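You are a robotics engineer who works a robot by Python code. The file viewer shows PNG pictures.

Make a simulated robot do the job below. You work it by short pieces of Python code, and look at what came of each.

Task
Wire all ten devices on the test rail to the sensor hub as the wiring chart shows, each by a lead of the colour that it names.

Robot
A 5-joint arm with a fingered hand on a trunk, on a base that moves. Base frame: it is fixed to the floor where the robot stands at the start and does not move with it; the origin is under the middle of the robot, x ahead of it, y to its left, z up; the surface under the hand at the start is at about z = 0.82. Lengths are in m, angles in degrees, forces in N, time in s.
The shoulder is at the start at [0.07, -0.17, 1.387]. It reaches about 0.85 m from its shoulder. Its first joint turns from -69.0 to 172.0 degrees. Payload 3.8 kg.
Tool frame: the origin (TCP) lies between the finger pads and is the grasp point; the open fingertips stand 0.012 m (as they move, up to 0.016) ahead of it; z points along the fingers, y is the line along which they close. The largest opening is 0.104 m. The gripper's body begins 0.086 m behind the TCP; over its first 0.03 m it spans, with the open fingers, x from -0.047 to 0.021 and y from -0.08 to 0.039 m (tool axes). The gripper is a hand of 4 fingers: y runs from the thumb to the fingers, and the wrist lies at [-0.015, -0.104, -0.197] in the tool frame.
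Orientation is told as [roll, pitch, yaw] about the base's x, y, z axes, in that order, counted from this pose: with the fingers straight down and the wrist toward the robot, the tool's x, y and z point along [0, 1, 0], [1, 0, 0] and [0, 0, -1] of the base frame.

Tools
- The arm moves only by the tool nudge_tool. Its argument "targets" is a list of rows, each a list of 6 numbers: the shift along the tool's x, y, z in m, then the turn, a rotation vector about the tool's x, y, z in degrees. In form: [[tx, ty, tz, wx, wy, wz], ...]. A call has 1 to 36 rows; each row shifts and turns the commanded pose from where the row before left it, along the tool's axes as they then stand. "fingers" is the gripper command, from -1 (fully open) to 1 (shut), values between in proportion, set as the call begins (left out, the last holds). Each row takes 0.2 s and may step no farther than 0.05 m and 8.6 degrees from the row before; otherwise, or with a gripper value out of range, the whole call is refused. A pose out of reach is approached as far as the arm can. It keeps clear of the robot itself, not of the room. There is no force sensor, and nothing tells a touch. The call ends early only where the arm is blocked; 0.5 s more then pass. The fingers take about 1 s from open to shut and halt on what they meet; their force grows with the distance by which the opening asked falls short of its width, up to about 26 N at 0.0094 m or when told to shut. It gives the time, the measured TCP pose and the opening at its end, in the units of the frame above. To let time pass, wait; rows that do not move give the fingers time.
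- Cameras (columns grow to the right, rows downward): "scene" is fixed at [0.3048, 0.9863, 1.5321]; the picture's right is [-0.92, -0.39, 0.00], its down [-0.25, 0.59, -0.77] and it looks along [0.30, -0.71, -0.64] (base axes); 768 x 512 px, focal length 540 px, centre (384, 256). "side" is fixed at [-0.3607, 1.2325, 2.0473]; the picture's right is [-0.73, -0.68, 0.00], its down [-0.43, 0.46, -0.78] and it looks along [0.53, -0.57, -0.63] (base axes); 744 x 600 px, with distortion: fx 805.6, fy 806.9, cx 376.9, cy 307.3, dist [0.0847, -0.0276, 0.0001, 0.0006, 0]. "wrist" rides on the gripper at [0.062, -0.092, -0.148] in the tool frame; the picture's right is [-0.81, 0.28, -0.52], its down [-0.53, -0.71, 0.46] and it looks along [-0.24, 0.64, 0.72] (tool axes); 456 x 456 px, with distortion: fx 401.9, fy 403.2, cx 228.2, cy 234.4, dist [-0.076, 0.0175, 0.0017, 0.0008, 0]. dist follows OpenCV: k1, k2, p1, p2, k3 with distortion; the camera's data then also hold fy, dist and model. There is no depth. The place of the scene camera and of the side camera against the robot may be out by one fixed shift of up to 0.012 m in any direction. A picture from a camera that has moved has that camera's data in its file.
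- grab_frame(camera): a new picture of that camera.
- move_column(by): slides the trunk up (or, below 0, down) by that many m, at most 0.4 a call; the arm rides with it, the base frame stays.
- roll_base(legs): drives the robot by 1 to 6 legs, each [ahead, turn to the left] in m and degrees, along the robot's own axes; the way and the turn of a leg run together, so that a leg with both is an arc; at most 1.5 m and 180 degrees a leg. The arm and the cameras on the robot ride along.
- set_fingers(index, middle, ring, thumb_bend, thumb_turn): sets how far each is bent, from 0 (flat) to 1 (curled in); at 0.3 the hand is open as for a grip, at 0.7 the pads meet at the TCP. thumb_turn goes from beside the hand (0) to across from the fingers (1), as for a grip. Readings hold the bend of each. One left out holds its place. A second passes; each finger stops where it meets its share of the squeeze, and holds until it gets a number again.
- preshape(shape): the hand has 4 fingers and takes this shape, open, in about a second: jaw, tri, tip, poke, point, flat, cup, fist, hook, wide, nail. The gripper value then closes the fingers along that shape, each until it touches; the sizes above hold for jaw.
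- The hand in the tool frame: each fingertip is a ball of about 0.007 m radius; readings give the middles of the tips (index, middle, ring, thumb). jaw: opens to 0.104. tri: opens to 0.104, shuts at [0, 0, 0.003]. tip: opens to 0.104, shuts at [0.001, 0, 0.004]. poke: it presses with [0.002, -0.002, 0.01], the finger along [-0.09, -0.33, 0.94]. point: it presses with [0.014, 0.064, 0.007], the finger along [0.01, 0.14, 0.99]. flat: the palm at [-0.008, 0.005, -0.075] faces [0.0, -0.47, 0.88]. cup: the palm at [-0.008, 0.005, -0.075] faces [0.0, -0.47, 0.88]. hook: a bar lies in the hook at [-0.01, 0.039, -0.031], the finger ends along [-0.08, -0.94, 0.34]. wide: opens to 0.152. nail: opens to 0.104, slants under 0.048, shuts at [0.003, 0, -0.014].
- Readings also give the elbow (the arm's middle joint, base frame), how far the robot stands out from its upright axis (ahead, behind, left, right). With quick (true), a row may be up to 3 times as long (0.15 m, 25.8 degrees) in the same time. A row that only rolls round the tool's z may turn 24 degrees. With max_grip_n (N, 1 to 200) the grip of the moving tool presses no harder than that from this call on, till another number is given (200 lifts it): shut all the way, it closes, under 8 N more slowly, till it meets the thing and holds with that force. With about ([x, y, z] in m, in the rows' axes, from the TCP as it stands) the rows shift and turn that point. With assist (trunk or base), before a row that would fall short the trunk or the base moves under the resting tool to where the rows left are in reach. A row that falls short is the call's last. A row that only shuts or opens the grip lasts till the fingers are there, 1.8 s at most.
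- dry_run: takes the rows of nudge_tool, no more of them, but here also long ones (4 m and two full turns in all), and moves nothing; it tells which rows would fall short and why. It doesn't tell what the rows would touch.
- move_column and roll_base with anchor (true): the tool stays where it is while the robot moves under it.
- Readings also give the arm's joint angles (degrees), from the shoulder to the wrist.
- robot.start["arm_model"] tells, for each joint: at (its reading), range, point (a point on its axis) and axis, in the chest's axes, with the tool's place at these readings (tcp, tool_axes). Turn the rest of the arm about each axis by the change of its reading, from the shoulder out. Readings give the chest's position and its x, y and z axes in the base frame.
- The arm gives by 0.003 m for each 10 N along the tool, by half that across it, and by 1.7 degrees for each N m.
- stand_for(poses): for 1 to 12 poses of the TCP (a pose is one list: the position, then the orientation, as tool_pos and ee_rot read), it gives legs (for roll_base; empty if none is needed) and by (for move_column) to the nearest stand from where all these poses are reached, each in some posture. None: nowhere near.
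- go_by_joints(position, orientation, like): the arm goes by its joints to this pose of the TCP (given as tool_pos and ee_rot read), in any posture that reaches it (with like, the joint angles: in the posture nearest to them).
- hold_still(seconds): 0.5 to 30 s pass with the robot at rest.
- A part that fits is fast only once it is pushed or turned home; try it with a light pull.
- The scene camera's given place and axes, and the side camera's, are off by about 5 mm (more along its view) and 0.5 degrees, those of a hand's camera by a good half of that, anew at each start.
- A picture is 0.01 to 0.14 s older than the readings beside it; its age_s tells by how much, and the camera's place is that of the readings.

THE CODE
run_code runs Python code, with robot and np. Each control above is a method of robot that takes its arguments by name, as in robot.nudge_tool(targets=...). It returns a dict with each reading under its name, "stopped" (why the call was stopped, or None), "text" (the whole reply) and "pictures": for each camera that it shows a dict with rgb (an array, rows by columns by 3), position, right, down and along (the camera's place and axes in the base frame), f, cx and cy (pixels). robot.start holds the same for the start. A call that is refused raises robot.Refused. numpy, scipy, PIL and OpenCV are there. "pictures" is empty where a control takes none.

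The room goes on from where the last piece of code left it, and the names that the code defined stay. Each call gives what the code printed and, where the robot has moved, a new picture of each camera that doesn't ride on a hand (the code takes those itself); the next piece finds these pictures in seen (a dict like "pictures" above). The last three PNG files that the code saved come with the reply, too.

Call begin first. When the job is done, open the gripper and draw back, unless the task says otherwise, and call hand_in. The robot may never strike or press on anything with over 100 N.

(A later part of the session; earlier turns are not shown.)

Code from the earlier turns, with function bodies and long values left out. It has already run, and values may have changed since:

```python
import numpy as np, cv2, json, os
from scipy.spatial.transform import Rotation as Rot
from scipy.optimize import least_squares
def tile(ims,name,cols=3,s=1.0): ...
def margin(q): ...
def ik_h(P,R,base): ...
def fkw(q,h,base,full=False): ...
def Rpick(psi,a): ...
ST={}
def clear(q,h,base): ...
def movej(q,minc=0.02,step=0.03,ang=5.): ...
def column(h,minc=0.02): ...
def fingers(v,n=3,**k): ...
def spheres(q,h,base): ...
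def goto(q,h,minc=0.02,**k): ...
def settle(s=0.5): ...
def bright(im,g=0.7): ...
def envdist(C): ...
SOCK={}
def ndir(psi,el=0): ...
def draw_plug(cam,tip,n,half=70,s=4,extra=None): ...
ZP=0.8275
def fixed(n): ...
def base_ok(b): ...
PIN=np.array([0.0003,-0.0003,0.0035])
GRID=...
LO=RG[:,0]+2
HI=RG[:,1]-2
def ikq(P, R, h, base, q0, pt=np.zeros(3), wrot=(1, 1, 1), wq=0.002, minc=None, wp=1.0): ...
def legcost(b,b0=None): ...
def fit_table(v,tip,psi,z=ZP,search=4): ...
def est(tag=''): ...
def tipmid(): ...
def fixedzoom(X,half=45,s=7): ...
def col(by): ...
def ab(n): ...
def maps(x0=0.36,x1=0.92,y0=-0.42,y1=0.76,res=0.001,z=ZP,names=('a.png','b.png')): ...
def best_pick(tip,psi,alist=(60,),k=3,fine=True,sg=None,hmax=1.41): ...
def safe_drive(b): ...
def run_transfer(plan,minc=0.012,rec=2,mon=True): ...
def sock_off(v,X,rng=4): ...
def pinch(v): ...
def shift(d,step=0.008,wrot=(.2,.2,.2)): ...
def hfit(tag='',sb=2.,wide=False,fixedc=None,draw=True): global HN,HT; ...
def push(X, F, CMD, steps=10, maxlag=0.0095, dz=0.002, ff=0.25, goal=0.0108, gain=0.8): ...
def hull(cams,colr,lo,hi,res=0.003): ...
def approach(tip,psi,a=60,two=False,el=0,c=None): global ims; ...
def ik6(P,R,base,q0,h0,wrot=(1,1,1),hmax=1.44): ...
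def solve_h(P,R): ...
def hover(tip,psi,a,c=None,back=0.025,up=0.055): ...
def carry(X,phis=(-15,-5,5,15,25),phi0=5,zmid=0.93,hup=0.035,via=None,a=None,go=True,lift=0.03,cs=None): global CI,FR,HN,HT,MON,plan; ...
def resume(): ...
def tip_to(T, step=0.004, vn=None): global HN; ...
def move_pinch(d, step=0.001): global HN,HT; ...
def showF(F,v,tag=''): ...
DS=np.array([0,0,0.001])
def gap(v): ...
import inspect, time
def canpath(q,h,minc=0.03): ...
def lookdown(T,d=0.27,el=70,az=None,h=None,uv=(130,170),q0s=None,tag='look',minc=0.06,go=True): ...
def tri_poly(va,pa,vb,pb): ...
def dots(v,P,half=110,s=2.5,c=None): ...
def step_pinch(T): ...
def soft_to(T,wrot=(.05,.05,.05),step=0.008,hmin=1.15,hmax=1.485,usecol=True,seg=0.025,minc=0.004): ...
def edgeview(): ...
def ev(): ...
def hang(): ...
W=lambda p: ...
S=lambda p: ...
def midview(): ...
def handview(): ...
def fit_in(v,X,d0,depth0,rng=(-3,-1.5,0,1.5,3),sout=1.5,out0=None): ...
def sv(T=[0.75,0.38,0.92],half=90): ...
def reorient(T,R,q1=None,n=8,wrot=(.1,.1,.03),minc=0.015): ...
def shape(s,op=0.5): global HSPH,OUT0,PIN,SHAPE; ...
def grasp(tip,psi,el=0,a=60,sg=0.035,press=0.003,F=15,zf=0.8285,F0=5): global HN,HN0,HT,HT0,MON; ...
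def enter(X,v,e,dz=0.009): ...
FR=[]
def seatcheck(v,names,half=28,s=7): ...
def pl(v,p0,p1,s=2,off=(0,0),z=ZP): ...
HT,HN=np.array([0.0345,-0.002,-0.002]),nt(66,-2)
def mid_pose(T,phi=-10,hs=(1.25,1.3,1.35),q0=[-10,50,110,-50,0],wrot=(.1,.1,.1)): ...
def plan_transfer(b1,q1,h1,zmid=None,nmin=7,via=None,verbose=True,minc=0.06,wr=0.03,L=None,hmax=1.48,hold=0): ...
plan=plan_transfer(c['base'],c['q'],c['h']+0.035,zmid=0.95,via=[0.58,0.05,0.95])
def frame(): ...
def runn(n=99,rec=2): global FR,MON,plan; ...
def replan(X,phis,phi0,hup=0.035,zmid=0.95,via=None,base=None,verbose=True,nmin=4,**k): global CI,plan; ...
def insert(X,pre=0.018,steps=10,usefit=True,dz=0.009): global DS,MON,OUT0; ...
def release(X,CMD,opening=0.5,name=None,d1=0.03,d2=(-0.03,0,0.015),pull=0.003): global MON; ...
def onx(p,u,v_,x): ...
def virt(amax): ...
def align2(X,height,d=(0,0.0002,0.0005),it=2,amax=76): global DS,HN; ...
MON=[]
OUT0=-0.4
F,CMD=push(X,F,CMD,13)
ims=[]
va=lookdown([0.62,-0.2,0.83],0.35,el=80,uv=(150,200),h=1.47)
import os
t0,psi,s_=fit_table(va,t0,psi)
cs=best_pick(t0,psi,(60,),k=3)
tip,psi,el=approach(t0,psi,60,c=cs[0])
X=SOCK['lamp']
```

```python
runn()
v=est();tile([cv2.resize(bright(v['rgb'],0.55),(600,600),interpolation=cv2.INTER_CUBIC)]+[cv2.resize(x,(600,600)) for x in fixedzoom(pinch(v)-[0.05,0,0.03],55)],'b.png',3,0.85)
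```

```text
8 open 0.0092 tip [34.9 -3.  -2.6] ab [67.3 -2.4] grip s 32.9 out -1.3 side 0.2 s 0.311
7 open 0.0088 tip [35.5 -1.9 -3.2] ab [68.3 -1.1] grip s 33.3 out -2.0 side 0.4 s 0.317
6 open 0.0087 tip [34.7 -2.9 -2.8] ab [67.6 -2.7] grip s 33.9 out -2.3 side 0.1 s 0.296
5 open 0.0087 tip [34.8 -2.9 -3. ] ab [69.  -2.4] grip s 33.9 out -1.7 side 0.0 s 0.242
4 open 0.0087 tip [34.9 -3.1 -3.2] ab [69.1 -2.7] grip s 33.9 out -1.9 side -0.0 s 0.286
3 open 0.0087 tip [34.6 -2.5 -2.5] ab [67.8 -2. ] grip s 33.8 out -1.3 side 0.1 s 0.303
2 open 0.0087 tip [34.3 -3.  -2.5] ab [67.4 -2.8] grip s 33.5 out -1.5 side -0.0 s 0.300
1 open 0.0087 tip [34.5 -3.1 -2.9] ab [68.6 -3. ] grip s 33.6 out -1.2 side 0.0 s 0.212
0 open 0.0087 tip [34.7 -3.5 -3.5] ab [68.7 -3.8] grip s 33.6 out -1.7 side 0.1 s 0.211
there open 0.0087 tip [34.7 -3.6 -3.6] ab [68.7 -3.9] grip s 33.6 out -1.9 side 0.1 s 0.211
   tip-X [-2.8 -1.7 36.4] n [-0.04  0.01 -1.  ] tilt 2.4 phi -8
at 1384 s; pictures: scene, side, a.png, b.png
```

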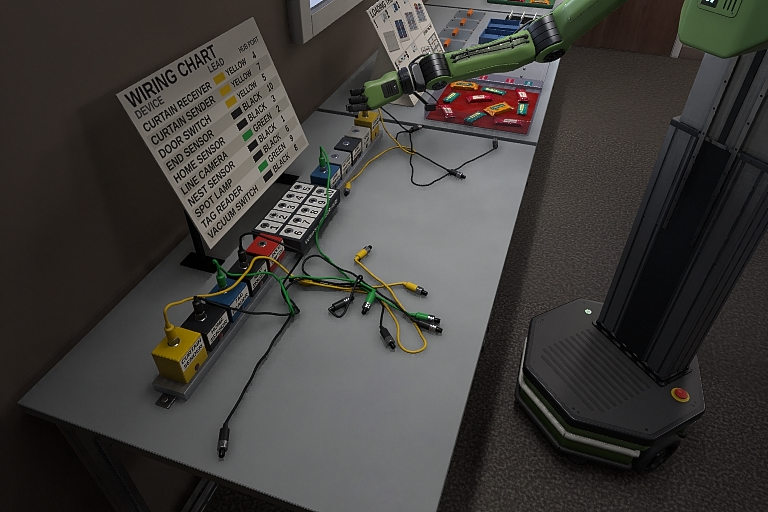

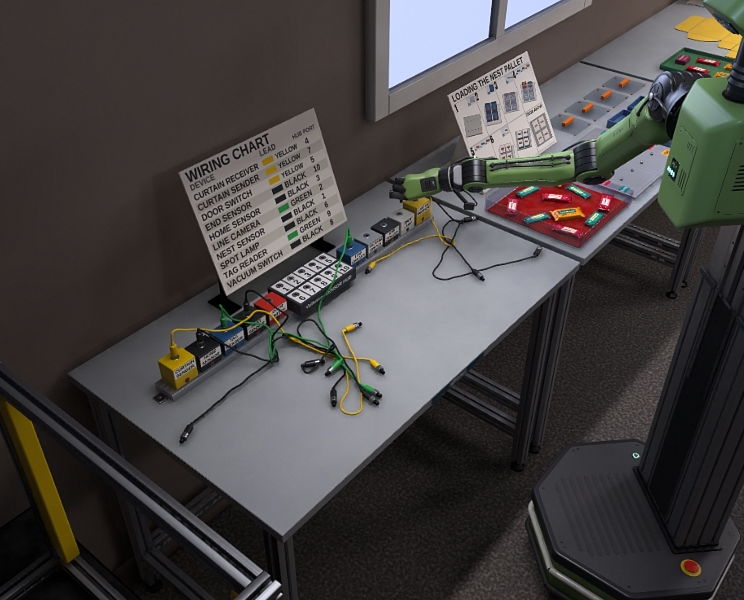

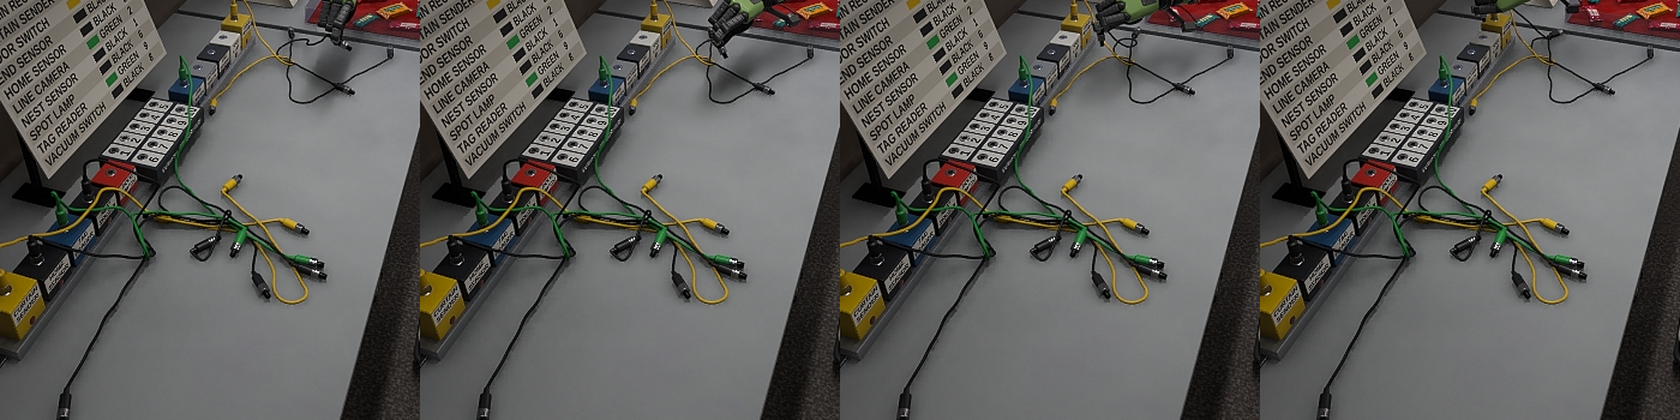

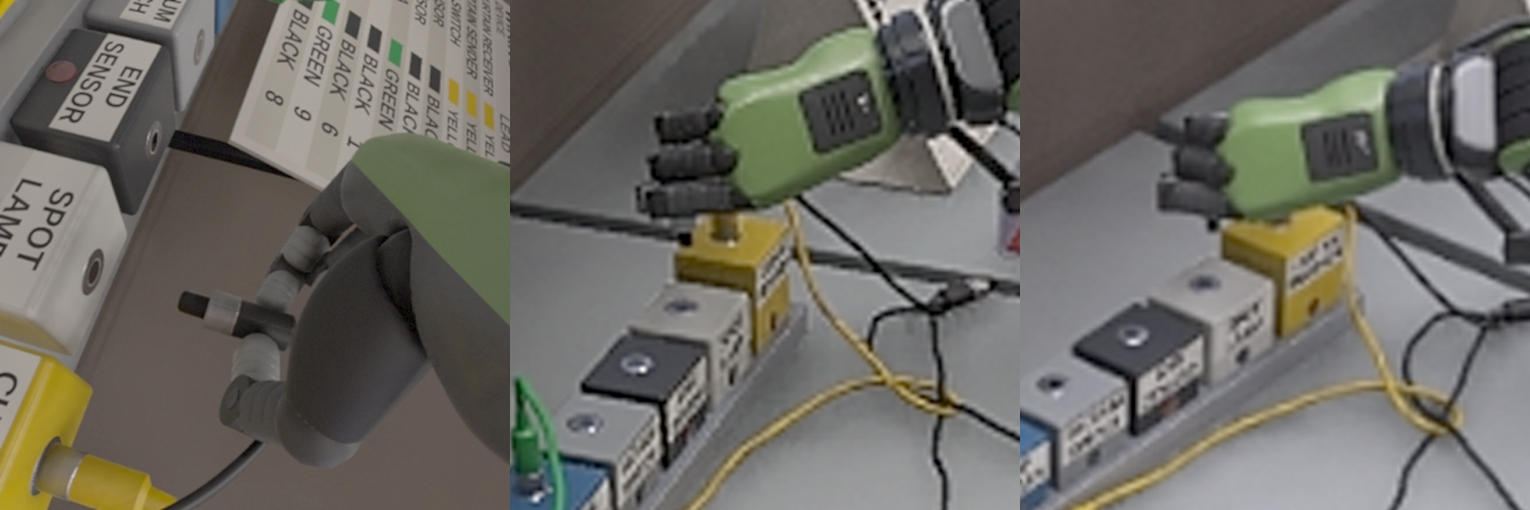

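```python
def insert(X,steps=13,usefit=True,dz=0.009,amax=75):
    global MON,OUT0,DS
    MON=[]
    try:
        v=hfit('above',draw=False);hz=(v['Pm']+v['Rm']@HT-X)[2]
        if hz>0.02: tip_to(X+[0,0,hz],vn=virt(amax));v=hfit('turned',draw=False);hz=(v['Pm']+v['Rm']@HT-X)[2];col(0.013-hz);settle()
        tip_to(X+[0,0,0.007],vn=virt(amax));v=hfit('near',draw=False);d,s_=sock_off(v,X,3);elv=np.degrees(np.arcsin((v['position']-X)[2]/np.linalg.norm(v['position']-X)))
        ok=usefit and elv>8 and np.linalg.norm(d)<0.0025 and s_>0.1;print('sock',np.round(d*1000,1),'%.2f elev %.0f'%(s_,elv),ok)
        v,e=align2(X,0.005,d=d if ok else (0,0.0002,0.0005),amax=amax)
        m=tipmid();o=np.cross(HN,[0,1,0]);OUT0=float(1000*(HT-m)@o/np.linalg.norm(o))
        F,CMD=enter(X,v,e,dz)
        if steps and np.hypot(*F['tilt'])<14: F,CMD=push(X,F,CMD,steps,goal=0.0103)
    finally: tile(MON[:2]+MON[2:][-10:],'a.png',6,0.85)
    return F,CMD
F,CMD=insert(X)
```

```text
above open 0.0087 tip [34.7 -3.6 -3.6] ab [68.6 -3.8] grip s 33.6 out -1.9 side 0.0 s 0.214
turned open 0.0087 tip [34.7 -3.6 -3.7] ab [68.6 -3.7] grip s 33.6 out -2.0 side -0.0 s 0.214
near open 0.0087 tip [34.7 -3.5 -3.6] ab [68.7 -3.7] grip s 33.6 out -1.8 side 0.1 s 0.215
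sock [-0.8  1.2  1.3] 0.20 elev 10 True
align open 0.0087 tip [34.6 -3.5 -3.5] ab [68.7 -3.8] grip s 33.6 out -1.7 side 0.1 s 0.215
   err [-1.2  0.1 -0.8] n [-0.003  0.005 -1.   ]
align open 0.0087 tip [34.6 -3.5 -3.5] ab [68.7 -3.7] grip s 33.6 out -1.7 side 0.1 s 0.214
   err [-0.  1.  0.] n [-0.    -0.002 -1.   ]
in depth 2.7 [-1.2  1.9] s 33.4 sc 0.19 lag 0.7
push 0 depth 3.4 tilt [-0.6  7.7] grip s 32.0 lag [0.3 3.7 3. ] open 0.0065 sc 0.18 
push 1 depth 3.6 tilt [2.1 6.6] grip s 32.5 lag [1.4 5.  3.1] open 0.0065 sc 0.18 
push 2 depth 3.4 tilt [-0.7  3.9] grip s 31.2 lag [1.4 6.2 3. ] open 0.0065 sc 0.19 
push 3 depth 3.5 tilt [-0.5  3.3] grip s 31.3 lag [0.8 7.4 5. ] open 0.0065 sc 0.18 
push 4 depth 4.7 tilt [ 0.6 -1.6] grip s 31.7 lag [1.7 6.5 5.5] open 0.0063 sc 0.19 
push 5 depth 5.4 tilt [ 0.2 -1.4] grip s 31.6 lag [1.9 6.5 6.7] open 0.0064 sc 0.19 
push 6 depth 6.3 tilt [-0.2 -0.5] grip s 31.0 lag [1.5 7.  7.5] open 0.0064 sc 0.18 
push 7 depth 6.6 tilt [-1.8 -0.8] grip s 29.4 lag [0.8 6.1 7.8] open 0.0065 sc 0.19 
push 8 depth 6.8 tilt [-0.7 -0.2] grip s 29.8 lag [0.6 7.2 9.2] open 0.0064 sc 0.18 
push 9 depth 10.4 tilt [-0.3  0.7] grip s 29.4 lag [-0.5  7.2  7.1] open 0.0065 sc 0.19 
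push 10 depth 10.6 tilt [-0.6  0.2] grip s 28.7 lag [-0.4  8.2  8.1] open 0.0065 sc 0.18
at 1410 s; pictures: scene, side, a.png
```

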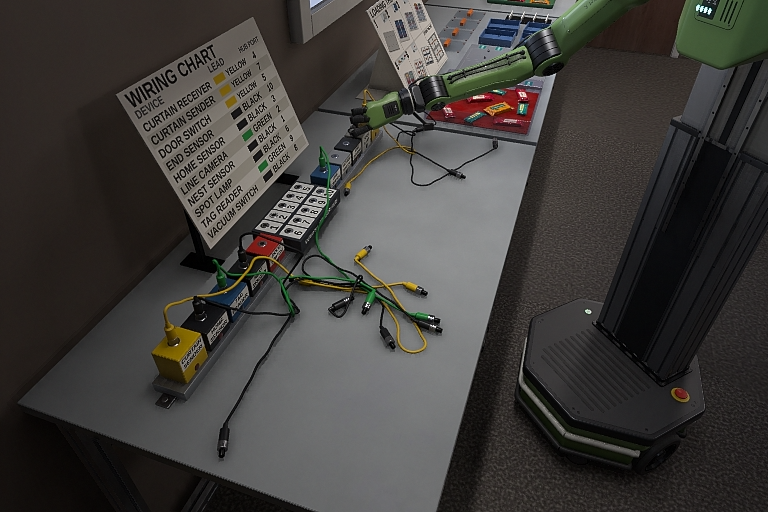

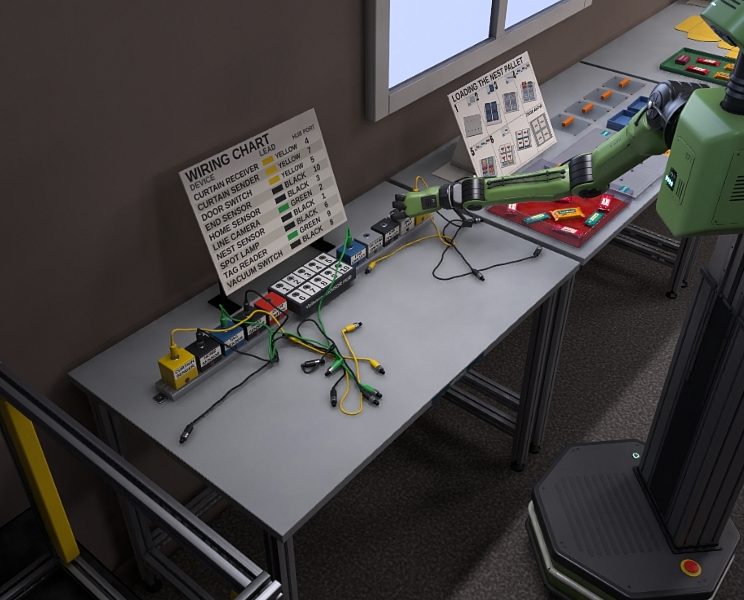

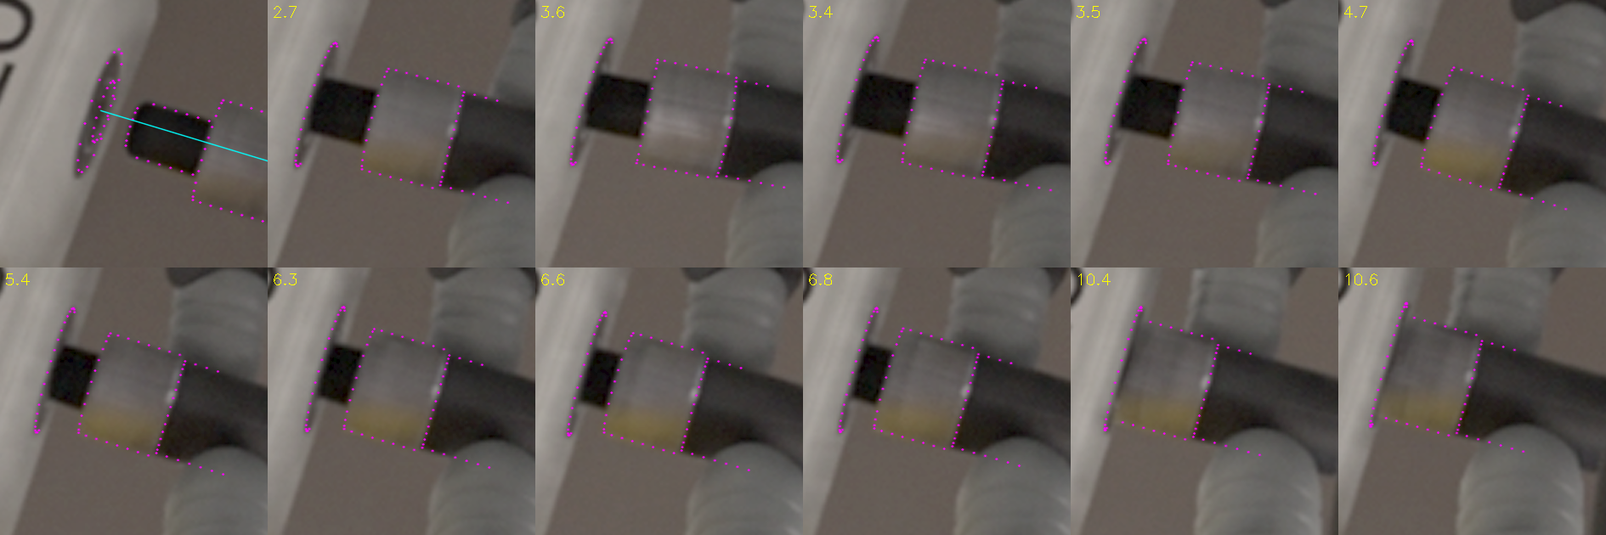

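```python
v=release(X,CMD,pull=0.002,opening=0.55)
tile([cv2.resize(bright(v['rgb'],0.55),(600,600),interpolation=cv2.INTER_CUBIC)]+[cv2.resize(x,(600,600)) for x in fixedzoom(pinch(v)-[0.0,0,0.02],55)],'a.png',3,0.85)
```

```text
pull: depth 10.7 -> 10.6 lag [1.1 1.9 0.3]
released depth 10.6 [ 1.4 -1.6] 0.0243
at 1420 s; pictures: scene, side, b.png, a.png
```

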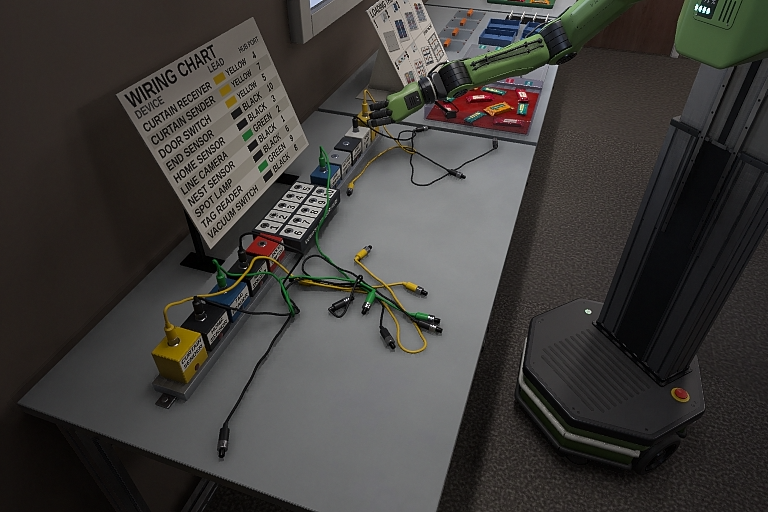

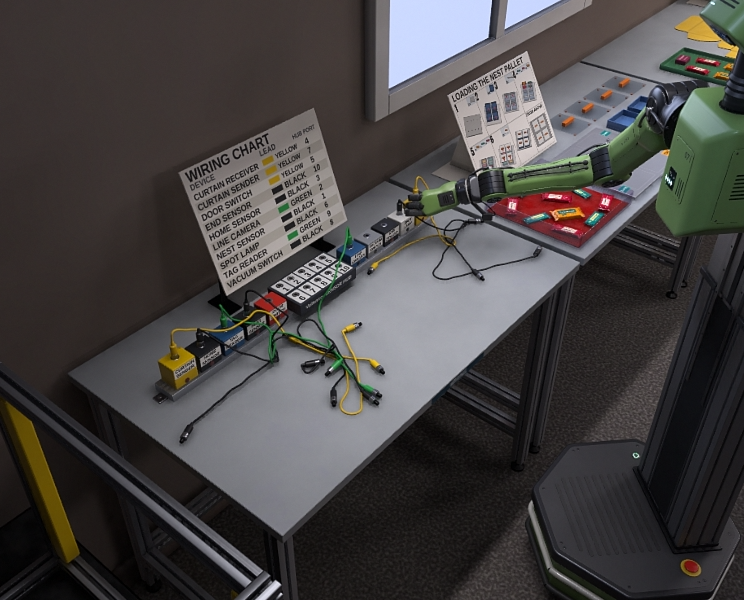

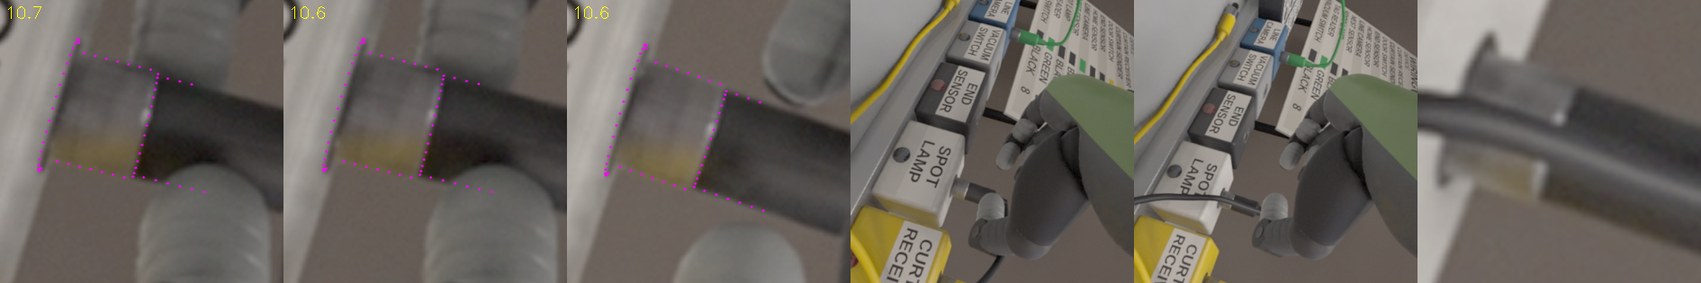

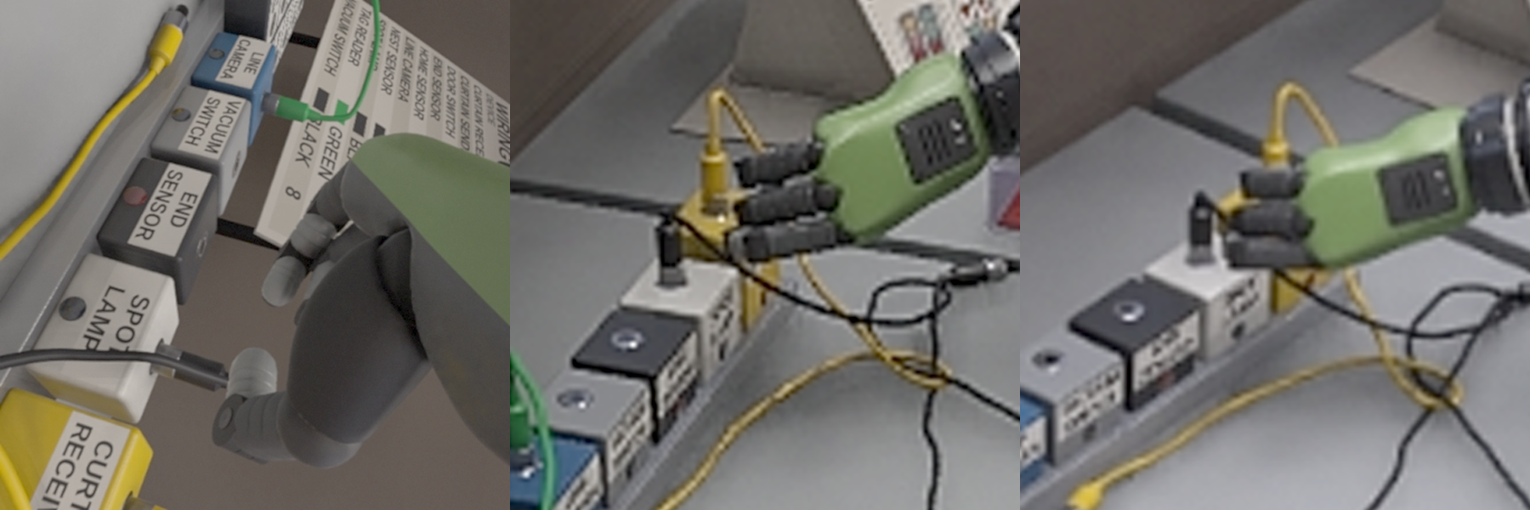

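```python
shift([-0.03,0,0.03],0.01);col(0.09);settle()
import io,contextlib
t_=time.time()
def quiet(f,*a,**k):
    with contextlib.redirect_stdout(io.StringIO()): return f(*a,**k)
BS=[b for b in GRID if -0.7<b[1]<0.1][::1];print(len(BS),sorted(set(b[2] for b in BS)))
def reach_tab(G,psis,alist,BS):
    for psi_ in psis:
        row=[]
        for a in alist:
            R=Rpick(psi_,a);ok=[(b[2],h) for b in BS for h,q,sl in ik_h(G-R@PIN,R,b) if 1.12<h<1.44 and margin(q)>5 and q[2]>25 and q[1]>6]
            row.append('%3d(%3d-%3d)'%(len(ok),min(o[0] for o in ok),max(o[0] for o in ok)) if ok else '     -      ')
        print('%4d'%psi_,*row)
reach_tab(np.array([0.58,-0.2,ZP]),range(0,360,20),(60,75,90,105),BS[::3]);print(time.time()-t_)
```

```text
1638 [10, 20, 30, 40, 50, 60, 70, 80, 90, 100, 110, 120, 130]
   0  37( 30- 90)  28( 30- 80)  16( 30- 80)   9( 30- 60)
  20  69( 20-100)  62( 20-100)  27( 30- 90)  13( 30- 70)
  40  94( 10-110)  90( 20-100)  57( 20-100)  28( 30-100)
  60 117( 20-120) 110( 10-110)  83( 20-100)  58( 20-100)
  80 103( 20-130) 114( 10-110)  97( 10-100)  91( 20-100)
 100 108( 20-130) 136( 20-130) 103( 10-120) 103( 10-110)
 120 113( 20-130) 142( 20-130) 119( 20-130) 114( 10-120)
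 140 114( 20-130) 138( 20-130) 151( 20-130) 131( 20-130)
 160  77( 20-130) 106( 20-130) 151( 20-130) 139( 20-130)
 180  38( 40-120)  69( 30-120) 118( 20-130) 147( 20-130)
 200  15( 40-120)  35( 30-130)  73( 20-130) 118( 20-130)
 220   3(100-130)   6( 50-130)  39( 30-130)  78( 20-130)
 240      -            -         8( 40-130)  43( 30-130)
 260      -            -         1( 90- 90)   9( 30-130)
 280      -            -            -         2( 80- 90)
 300      -            -         1( 20- 20)      -      
 320   3( 50- 50)   5( 30- 50)   3( 30- 40)      -      
 340  14( 50- 90)  12( 40- 70)   4( 30- 40)   1( 30- 30)
41.25816082954407
at 1424 s; pictures: scene, side
```

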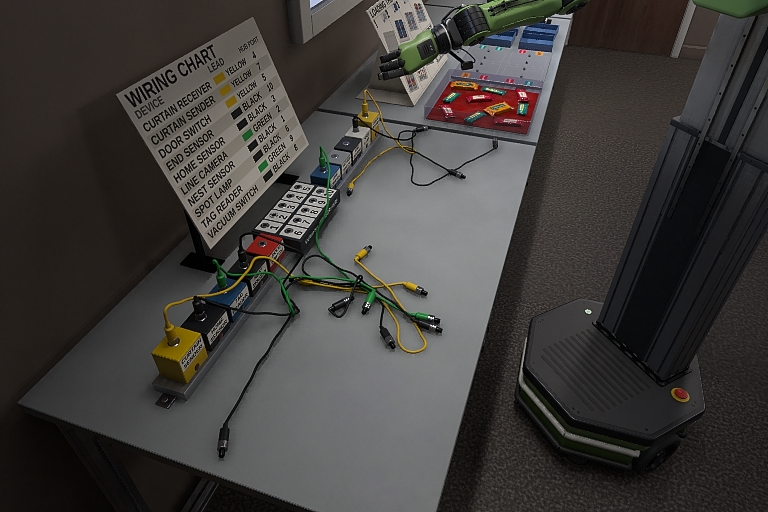

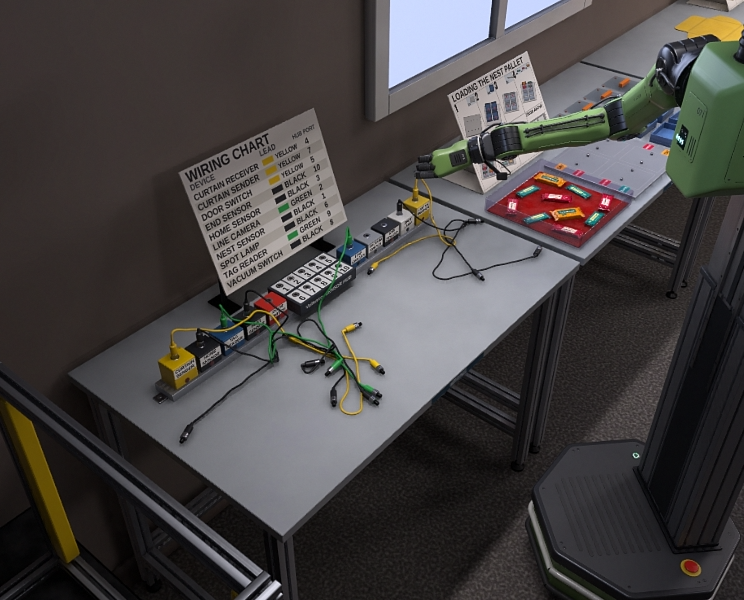

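```python
def sols(G,psi_h,alist,b,hmax=1.42):
    o=[]
    for a in alist:
        R=Rpick(psi_h,a)
        for h,q,sl in ik_h(G-R@PIN,R,b):
            if not 1.13<h<hmax or margin(q)<6 or q[2]<28 or q[1]<8: continue
            C,rr=spheres(q,h,b);cl=np.delete((envdist(C)-rr)[-9:],[1,2]).min()
            o.append(dict(score=min(margin(q),20)/20-0.02*max(0,42-q[2])-20*max(0,0.06-cl)-0.3*max(0,1.0-abs(sl))-1.0*max(0,1.22-h),base=np.array(b,float),h=h,q=q,a=a))
    return o
def turn_stand(G0,ph0,G1,ph1,a0=(60,70,80),da=(-10,0,10),k=3):
    b0=ST['base'];bs=[tuple(b0)]+[b for b in GRID if abs(b[1]-(G0[1]+G1[1])/2+0.2)<0.4][::2];out=[]
    for b in bs:
        s1=sols(G1,ph1,(60,70,80,90),b)
        if not s1: continue
        for c0 in sols(G0,ph0,a0,b):
            for c1 in s1:
                if c1['a']-c0['a'] in da: out.append((min(c0['score'],c1['score'])-legcost(b)-0.002*np.abs(c0['q']-c1['q']).sum()-0.005*abs(c1['a']-c0['a']),c0,c1))
    out.sort(key=lambda o:-o[0])
    for t,c0,c1 in out[:k]: print('%.2f'%t,c0['base'],c0['a'],round(c0['h'],2),np.round(c0['q']),'->',c1['a'],round(c1['h'],2),np.round(c1['q']))
    return out
sc=fixed('scene');sd=fixed('side')
t0=np.array([0.546,-0.372,ZP]);psi0=283
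G0=t0-0.031*ndir(psi0);G1=np.array([0.52,-0.26,ZP])
t_=time.time();ts=turn_stand(G0,psi0-180,G1,0);print(time.time()-t_)
```

```text
0.15 [-0.08 -0.4  70.  ] 80 1.34 [-48.  66.  91. -29. 117.] -> 80 1.4 [ 16.  29.  49. -94. 148.]
0.12 [-0.08 -0.4  70.  ] 70 1.4 [-35.  50.  73. -10. 104.] -> 80 1.4 [ 16.  29.  49. -94. 148.]
0.06 [-0.12 -0.35 70.  ] 70 1.38 [-38.  55.  64.   1. 109.] -> 70 1.39 [  7.  34.  57. -91. 154.]
4.356525182723999
at 1424 s; pictures: none, as the robot has not moved
```

```python
def relax_pose(G,psi_h,a,b,q0s,hs=(1.25,1.38),w=(0.08,0.15,0.3)):
    # weights about: plug axis, pinch axis, vertical
    R=Rpick(psi_h,a);n=ndir(psi_h);Wm=np.diag(w)@np.array([n,np.cross([0,0,1],n),[0,0,1]]);best=None
    for q0 in q0s:
        for h0 in hs:
            def f(x):
                p,Rq=fkw(x[:5],x[5]/100,b);return np.r_[(p+Rq@PIN-G)*500,Wm@Rot.from_matrix(Rq@R.T).as_rotvec(degrees=True),0.01*(x[:5]-q0)]
            lo=np.r_[np.maximum(LO+4,[-200,8,28,-200,-200]),115];hi=np.r_[HI-4,143]
            s=least_squares(f,np.clip(np.r_[q0,h0*100],lo+.1,hi-.1),bounds=(lo,hi),x_scale=10.,max_nfev=60)
            if best is None or s.cost<best.cost: best=s
    x=best.x;p,Rq=fkw(x[:5],x[5]/100,b);er=np.array([n,np.cross([0,0,1],n),[0,0,1]])@Rot.from_matrix(Rq@R.T).as_rotvec(degrees=True)
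    return dict(cost=best.cost,q=x[:5],h=x[5]/100,er=er,ep=np.linalg.norm(p+Rq@PIN-G),base=np.array(b))
def turn_stand(G0,ph0,G1,ph1,a0=(60,70,80,90),k=3,bs=None,w=(0.08,0.15,0.3)):
    b0=ST['base'];out=[]
    if bs is None: bs=[b for b in [tuple(b0+[s*np.cos(np.radians(b0[2])),s*np.sin(np.radians(b0[2])),t]) for s in np.arange(-0.3,0.31,0.1) for t in range(-30,41,10)] if base_ok(b) and 0<=b[2]<=135]
    for b in bs:
        for c0 in sols(G0,ph0,a0,b):
            if c0['score']<0.3: continue
            c1=relax_pose(G1,ph1,c0['a'],b,[c0['q']],hs=(c0['h'],),w=w);out.append((c0['score']-legcost(b)-0.15*c1['cost']-0.001*np.abs(c0['q']-c1['q']).sum(),c0,c1))
    out.sort(key=lambda o:-o[0])
    for t,c0,c1 in out[:k]: print('%.2f'%t,c0['base'],c0['a'],round(c0['h'],2),np.round(c0['q']),'->',round(c1['h'],2),np.round(c1['q']),'er',np.round(c1['er']),'%.4f'%c1['ep'])
    return out
t_=time.time();ts=turn_stand(G0,psi0-180,G1,0,k=5);print(time.time()-t_)
```

```text
0.54 [ 0.0141 -0.3292 49.9978] 90 1.39 [-26.  36.  98. -46.  60.] -> 1.38 [   7.   17.   82. -109.  134.] er [11.  2. -0.] 0.0000
0.37 [ 0.0784 -0.2526 39.9978] 80 1.3 [-47.  59. 120. -40.  86.] -> 1.33 [ -10.   16.  113. -109.  136.] er [21.  3. -0.] 0.0001
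0.37 [ 0.0784 -0.2526 39.9978] 90 1.34 [-38.  42. 115. -49.  62.] -> 1.37 [  -5.   14.  100. -109.  129.] er [17.  2. -0.] 0.0001
0.28 [-0.0502 -0.4058 59.9978] 70 1.28 [-46.  72. 104. -29. 120.] -> 1.31 [   8.   25.   89. -109.  152.] er [14.  3.  0.] 0.0001
0.28 [-0.1144 -0.4824 79.9978] 70 1.38 [-37.  55.  69. -12. 116.] -> 1.37 [ 20.  34.  42. -91. 157.] er [ 1. -0.  0.] 0.0000
4.52921724319458
at 1424 s; pictures: none, as the robot has not moved
```

```python
def hover_rev(tip,psi,c,sg=0.031,back=0.055,up=0.06):
    ph=psi+180;G=np.array(tip)-sg*ndir(psi);Rp=Rpick(ph,c['a']);hh=min(c['h']+up,1.48)
    q,ep,er=ikq(G-back*ndir(ph)+[0,0,up],Rp,hh,ST['base'],c['q'],PIN,wrot=(.3,.3,.3));goto(q,hh,0.012);settle();v=est('hover')
    t,p_,s_=fit_table(v,tip,psi,z=tip[2],search=8);print('plug',t,p_,s_)
    tile([draw_plug(v,t,ndir(p_),80,3.5),cv2.resize(bright(v['rgb']),(560,560))],'a.png',2,0.85);return v,t,p_
_,c0,c1=ts[0];safe_drive(c0['base']);fingers(0.5,3)
v,tip,psi=hover_rev(t0,psi0,c0)
```

```text
Traceback (most recent call last):
  File "code161", line 7, in <module>
    v,tip,psi=hover_rev(t0,psi0,c0)
              ~~~~~~~~~^^^^^^^^^^^^
  File "code161", line 3, in hover_rev
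    q,ep,er=ikq(G-back*ndir(ph)+[0,0,up],Rp,hh,ST['base'],c['q'],PIN,wrot=(.3,.3,.3));goto(q,hh,0.012);settle();v=est('hover')
                                                                                      ~~~~^^^^^^^^^^^^
  File "code11", line 9, in goto
    if abs(h-ST['h'])>0.002: r=column(h,minc)
                               ~~~~~~^^^^^^^^
  File "code8", line 24, in column
    c=clear(ST['q'],h,ST['base']);assert c>minc or h>ST['h'],('clearance',c)
                                         ^^^^^^^^^^^^^^^^^^^
AssertionError: ('clearance', 0.005387773734902578)
at 1432 s; pictures: scene, side
```

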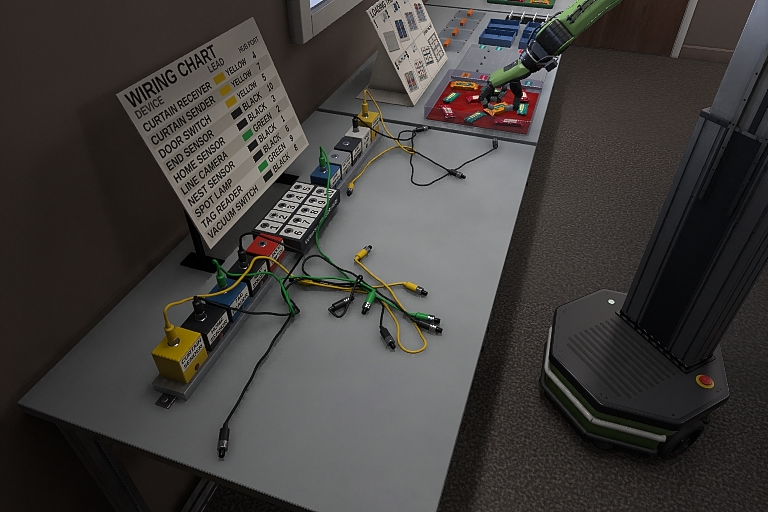

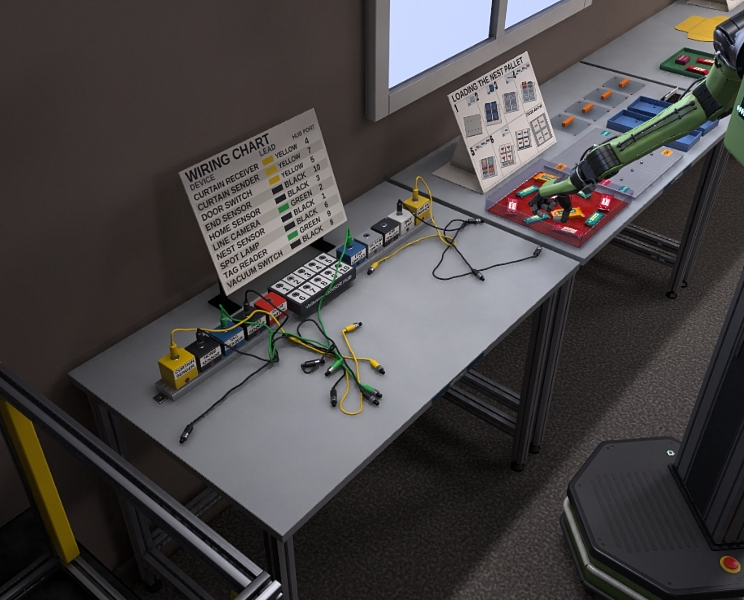

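```python
settle();v=est('hover');print(pinch(v),ST['h'])
tip,psi,s_=fit_table(v,t0,psi0,search=8);print(tip,psi,s_)
tile([draw_plug(v,tip,ndir(psi),80,3.5),cv2.resize(bright(v['rgb']),(560,560))],'a.png',2,0.85)
G=tip-0.031*ndir(psi);R=Rpick(psi+180,90);q,h,e=ik6(G-R@PIN,R,ST['base'],c0['q'],c0['h']);C,rr=spheres(q,h,ST['base']);print(q,h,e,np.round(envdist(C)-rr,3))
```

```text
[ 0.5496 -0.3964  0.9092] 1.4718
[ 0.5471 -0.3739  0.8275] 293.44139122725096 0.2140610938829671
[-23.3008  30.9608  84.9761 -30.6619  47.3665] 1.4399999999999997 1.670416067528716 [ 0.012  0.002  0.03   0.034  0.017  0.022  0.019  0.027  0.091  0.07   0.001 -0.     0.247  0.196  0.147  0.108  0.413  0.329]
at 1433 s; pictures: scene, side, a.png
```

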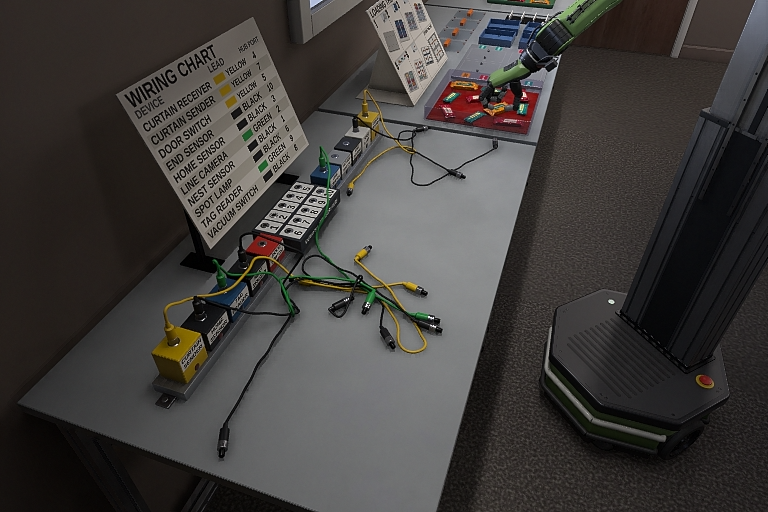

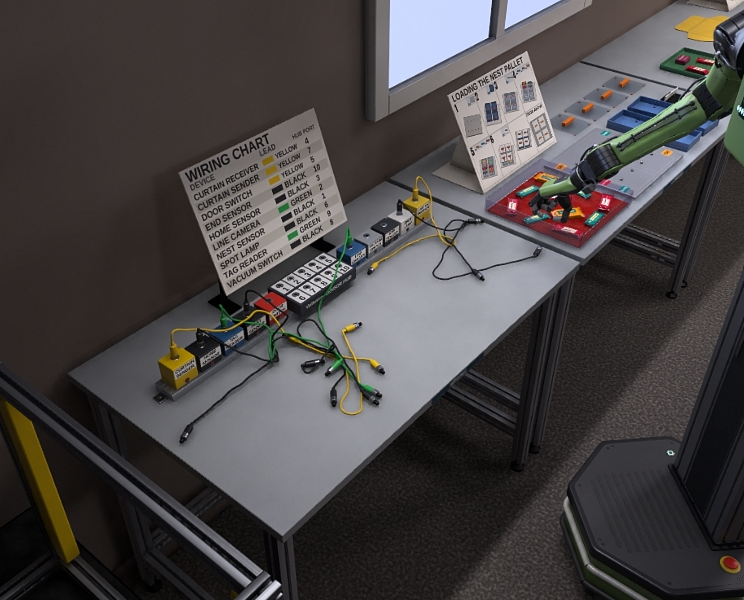

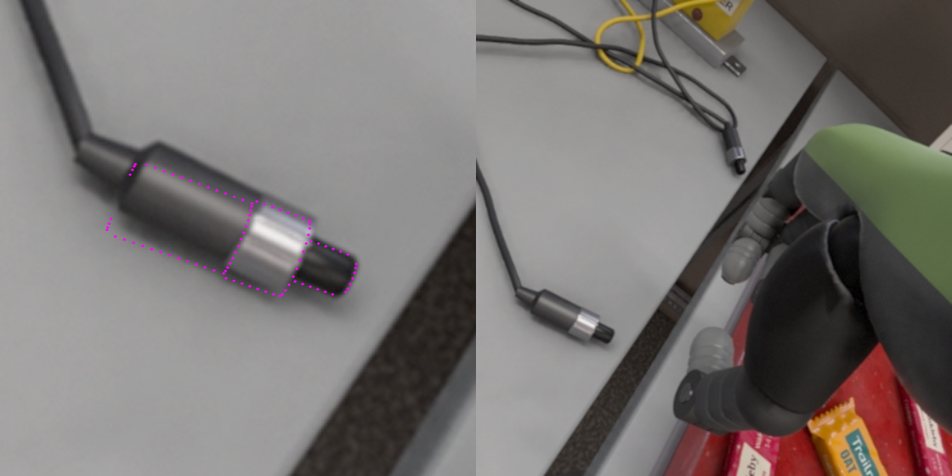

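```python
t1,p1=pl(v,(611,338),(541,305),s=476/456,off=(476,0));print(t1,p1)
cands_=[fit_table(v,t1,p1+d,search=2) for d in (-3,0,3)];print(cands_);tip,psi,s_=max(cands_,key=lambda o:o[2])
def turn_plug(tip,psi,c0,G1,ph1,sg=0.031,F=10,rev=True,z1=0.005,via=None,zmid=0.86,n=8,w=(0.08,0.15,0.3),op=0.5):
    global plan,FR,MON
    ph=psi+(180 if rev else 0);G=np.array(tip)-sg*ndir(psi);G[2]=0.8285;MON=[];FR=[]
    st=relax_pose(G,ph,c0['a'],ST['base'],[c0['q']],hs=(c0['h'],),w=(1,0.03,0.3));print('start',np.round(st['q']),round(st['h'],3),np.round(st['er'],1));assert abs(st['er'][0])<2 and st['ep']<0.001
    q,h=st['q'],st['h']
    if ST['h']<h+0.035: column(min(h+0.045,1.485))
    movej(q,-0.01);col(h+0.016-ST['h']);settle();v=est('pre');e=G+[0,0,0.016]-pinch(v);print('pre err',np.round(e*1000,1))
    if np.linalg.norm(e[:2])>0.0015: move_pinch([e[0],e[1],0])
    col(-0.016+e[2]-0.002);settle();v=est();MON.append(cv2.resize(dots(v,pinch(v)),(330,330)))
    fingers(1.0,7,max_grip_n=5);col(0.008);fingers(1.0,2,max_grip_n=F);col(0.008);settle();v=est();MON.append(cv2.resize(dots(v,pinch(v)),(330,330)));print('open',ST['r']['opening'])
    if ST['r']['opening']<0.004: tile(MON,'b.png',5);raise RuntimeError('missed')
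    en=relax_pose(np.array(G1),ph1,c0['a']+st['er'][1],ST['base'],[ST['q']],hs=(h,),w=w);print('end',np.round(en['q']),round(en['h'],3),np.round(en['er'],1))
    plan=plan_transfer(ST['base'],en['q'],en['h']+0.025,zmid=zmid,nmin=n,via=via,verbose=False,minc=0.03);mc=min(p_['c'] for p_ in plan);print('min clear %.3f'%mc);assert mc>0.004
    run_transfer(plan,minc=0.002,rec=3,mon=False);settle();v=est();MON.append(cv2.resize(dots(v,pinch(v)),(330,330)));print('open',ST['r']['opening'])
    col(-(clear(ST['q'],ST['h'],ST['base'])-z1+0.002));settle();fingers(op,5);settle();v=est();MON.append(cv2.resize(dots(v,pinch(v)),(330,330)))
    col(0.02);col(0.04);settle();v=est();MON.append(cv2.resize(bright(v['rgb'],0.6),(330,330)));tile(MON,'b.png',5);return v
v=turn_plug(tip,psi,c0,[0.52,-0.255,ZP],-5)
```

```text
[ 0.5462 -0.3743  0.8275] 287.3319995759425
[(array([ 0.5471, -0.3745,  0.8275]), np.float64(286.6375798692908), np.float64(0.24190020147976019)), (array([ 0.5471, -0.3745,  0.8275]), np.float64(286.62140965473304), np.float64(0.2418972562971763)), (array([ 0.5471, -0.3745,  0.8275]), np.float64(286.6593194538011), np.float64(0.24190009825606829))]
start [-25.  35.  96. -44.  55.] 1.4 [-0.   2.2 -0. ]
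pre err [-0.4  0.7 -1.3]
open 0.0097
end [  11.   16.   74. -109.  137.] 1.39 [ 9.2  1.5 -0.1]
min clear 0.015
open 0.0095
at 1465 s; pictures: scene, side, b.png
```

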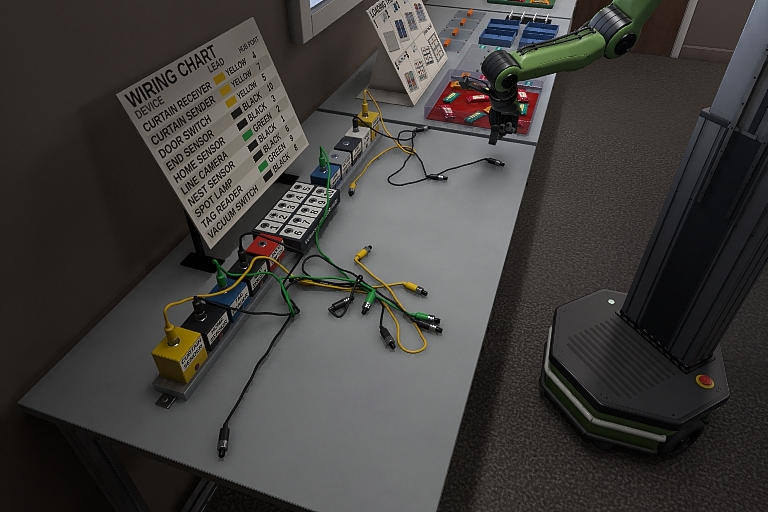

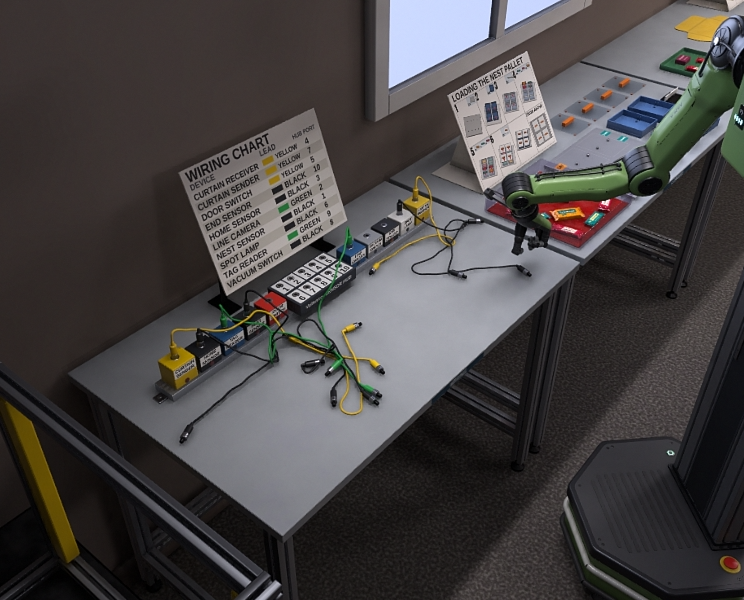

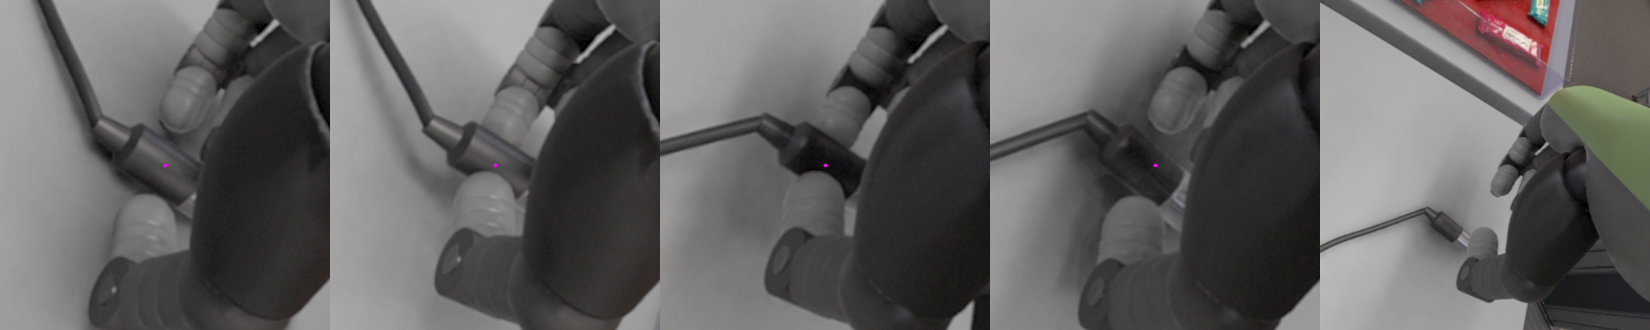

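```python
def refit(v,t,psi,search=4):
    return max([fit_table(v,t,psi+d,search=search) for d in (-6,0,6)],key=lambda o:o[2])
t0,psi,s_=refit(v,np.array([0.52,-0.255,ZP])+0.031*ndir(175),175,6);print(t0,psi,s_)
cs=best_pick(t0,psi,(60,),k=3)
tip,psi,el=approach(t0,psi,60,c=cs[0])
```

```text
[ 0.4891 -0.2467  0.8275] 167.11365482967074 0.16744135686203382
{'tot': np.float64(0.494), 'score': np.float64(0.558), 'base': array([ 0.  , -0.35, 50.  ]), 'h': np.float64(1.131), 'q': array([-46.533, 109.189,  97.792,  34.029, 107.929]), 'sl': np.float64(7.153), 'a': np.int64(60)}
{'tot': np.float64(0.465), 'score': np.float64(0.555), 'base': array([-0.052, -0.408, 59.924]), 'h': np.float64(1.135), 'q': array([-46.707, 104.234,  84.531,  40.713, 110.817]), 'sl': np.float64(9.323), 'a': np.int64(60)}
{'tot': np.float64(0.44), 'score': np.float64(0.44), 'base': array([ 0.012, -0.331, 49.924]), 'h': np.float64(1.157), 'q': array([-49.425, 106.119,  98.47 ,  32.523, 103.751]), 'sl': np.float64(9.647), 'a': np.int64(60)}
plug [ 0.4897 -0.2458  0.8275] 167.11717118849248 0.27803473863335837
at 1482 s; pictures: scene, side, a.png
```

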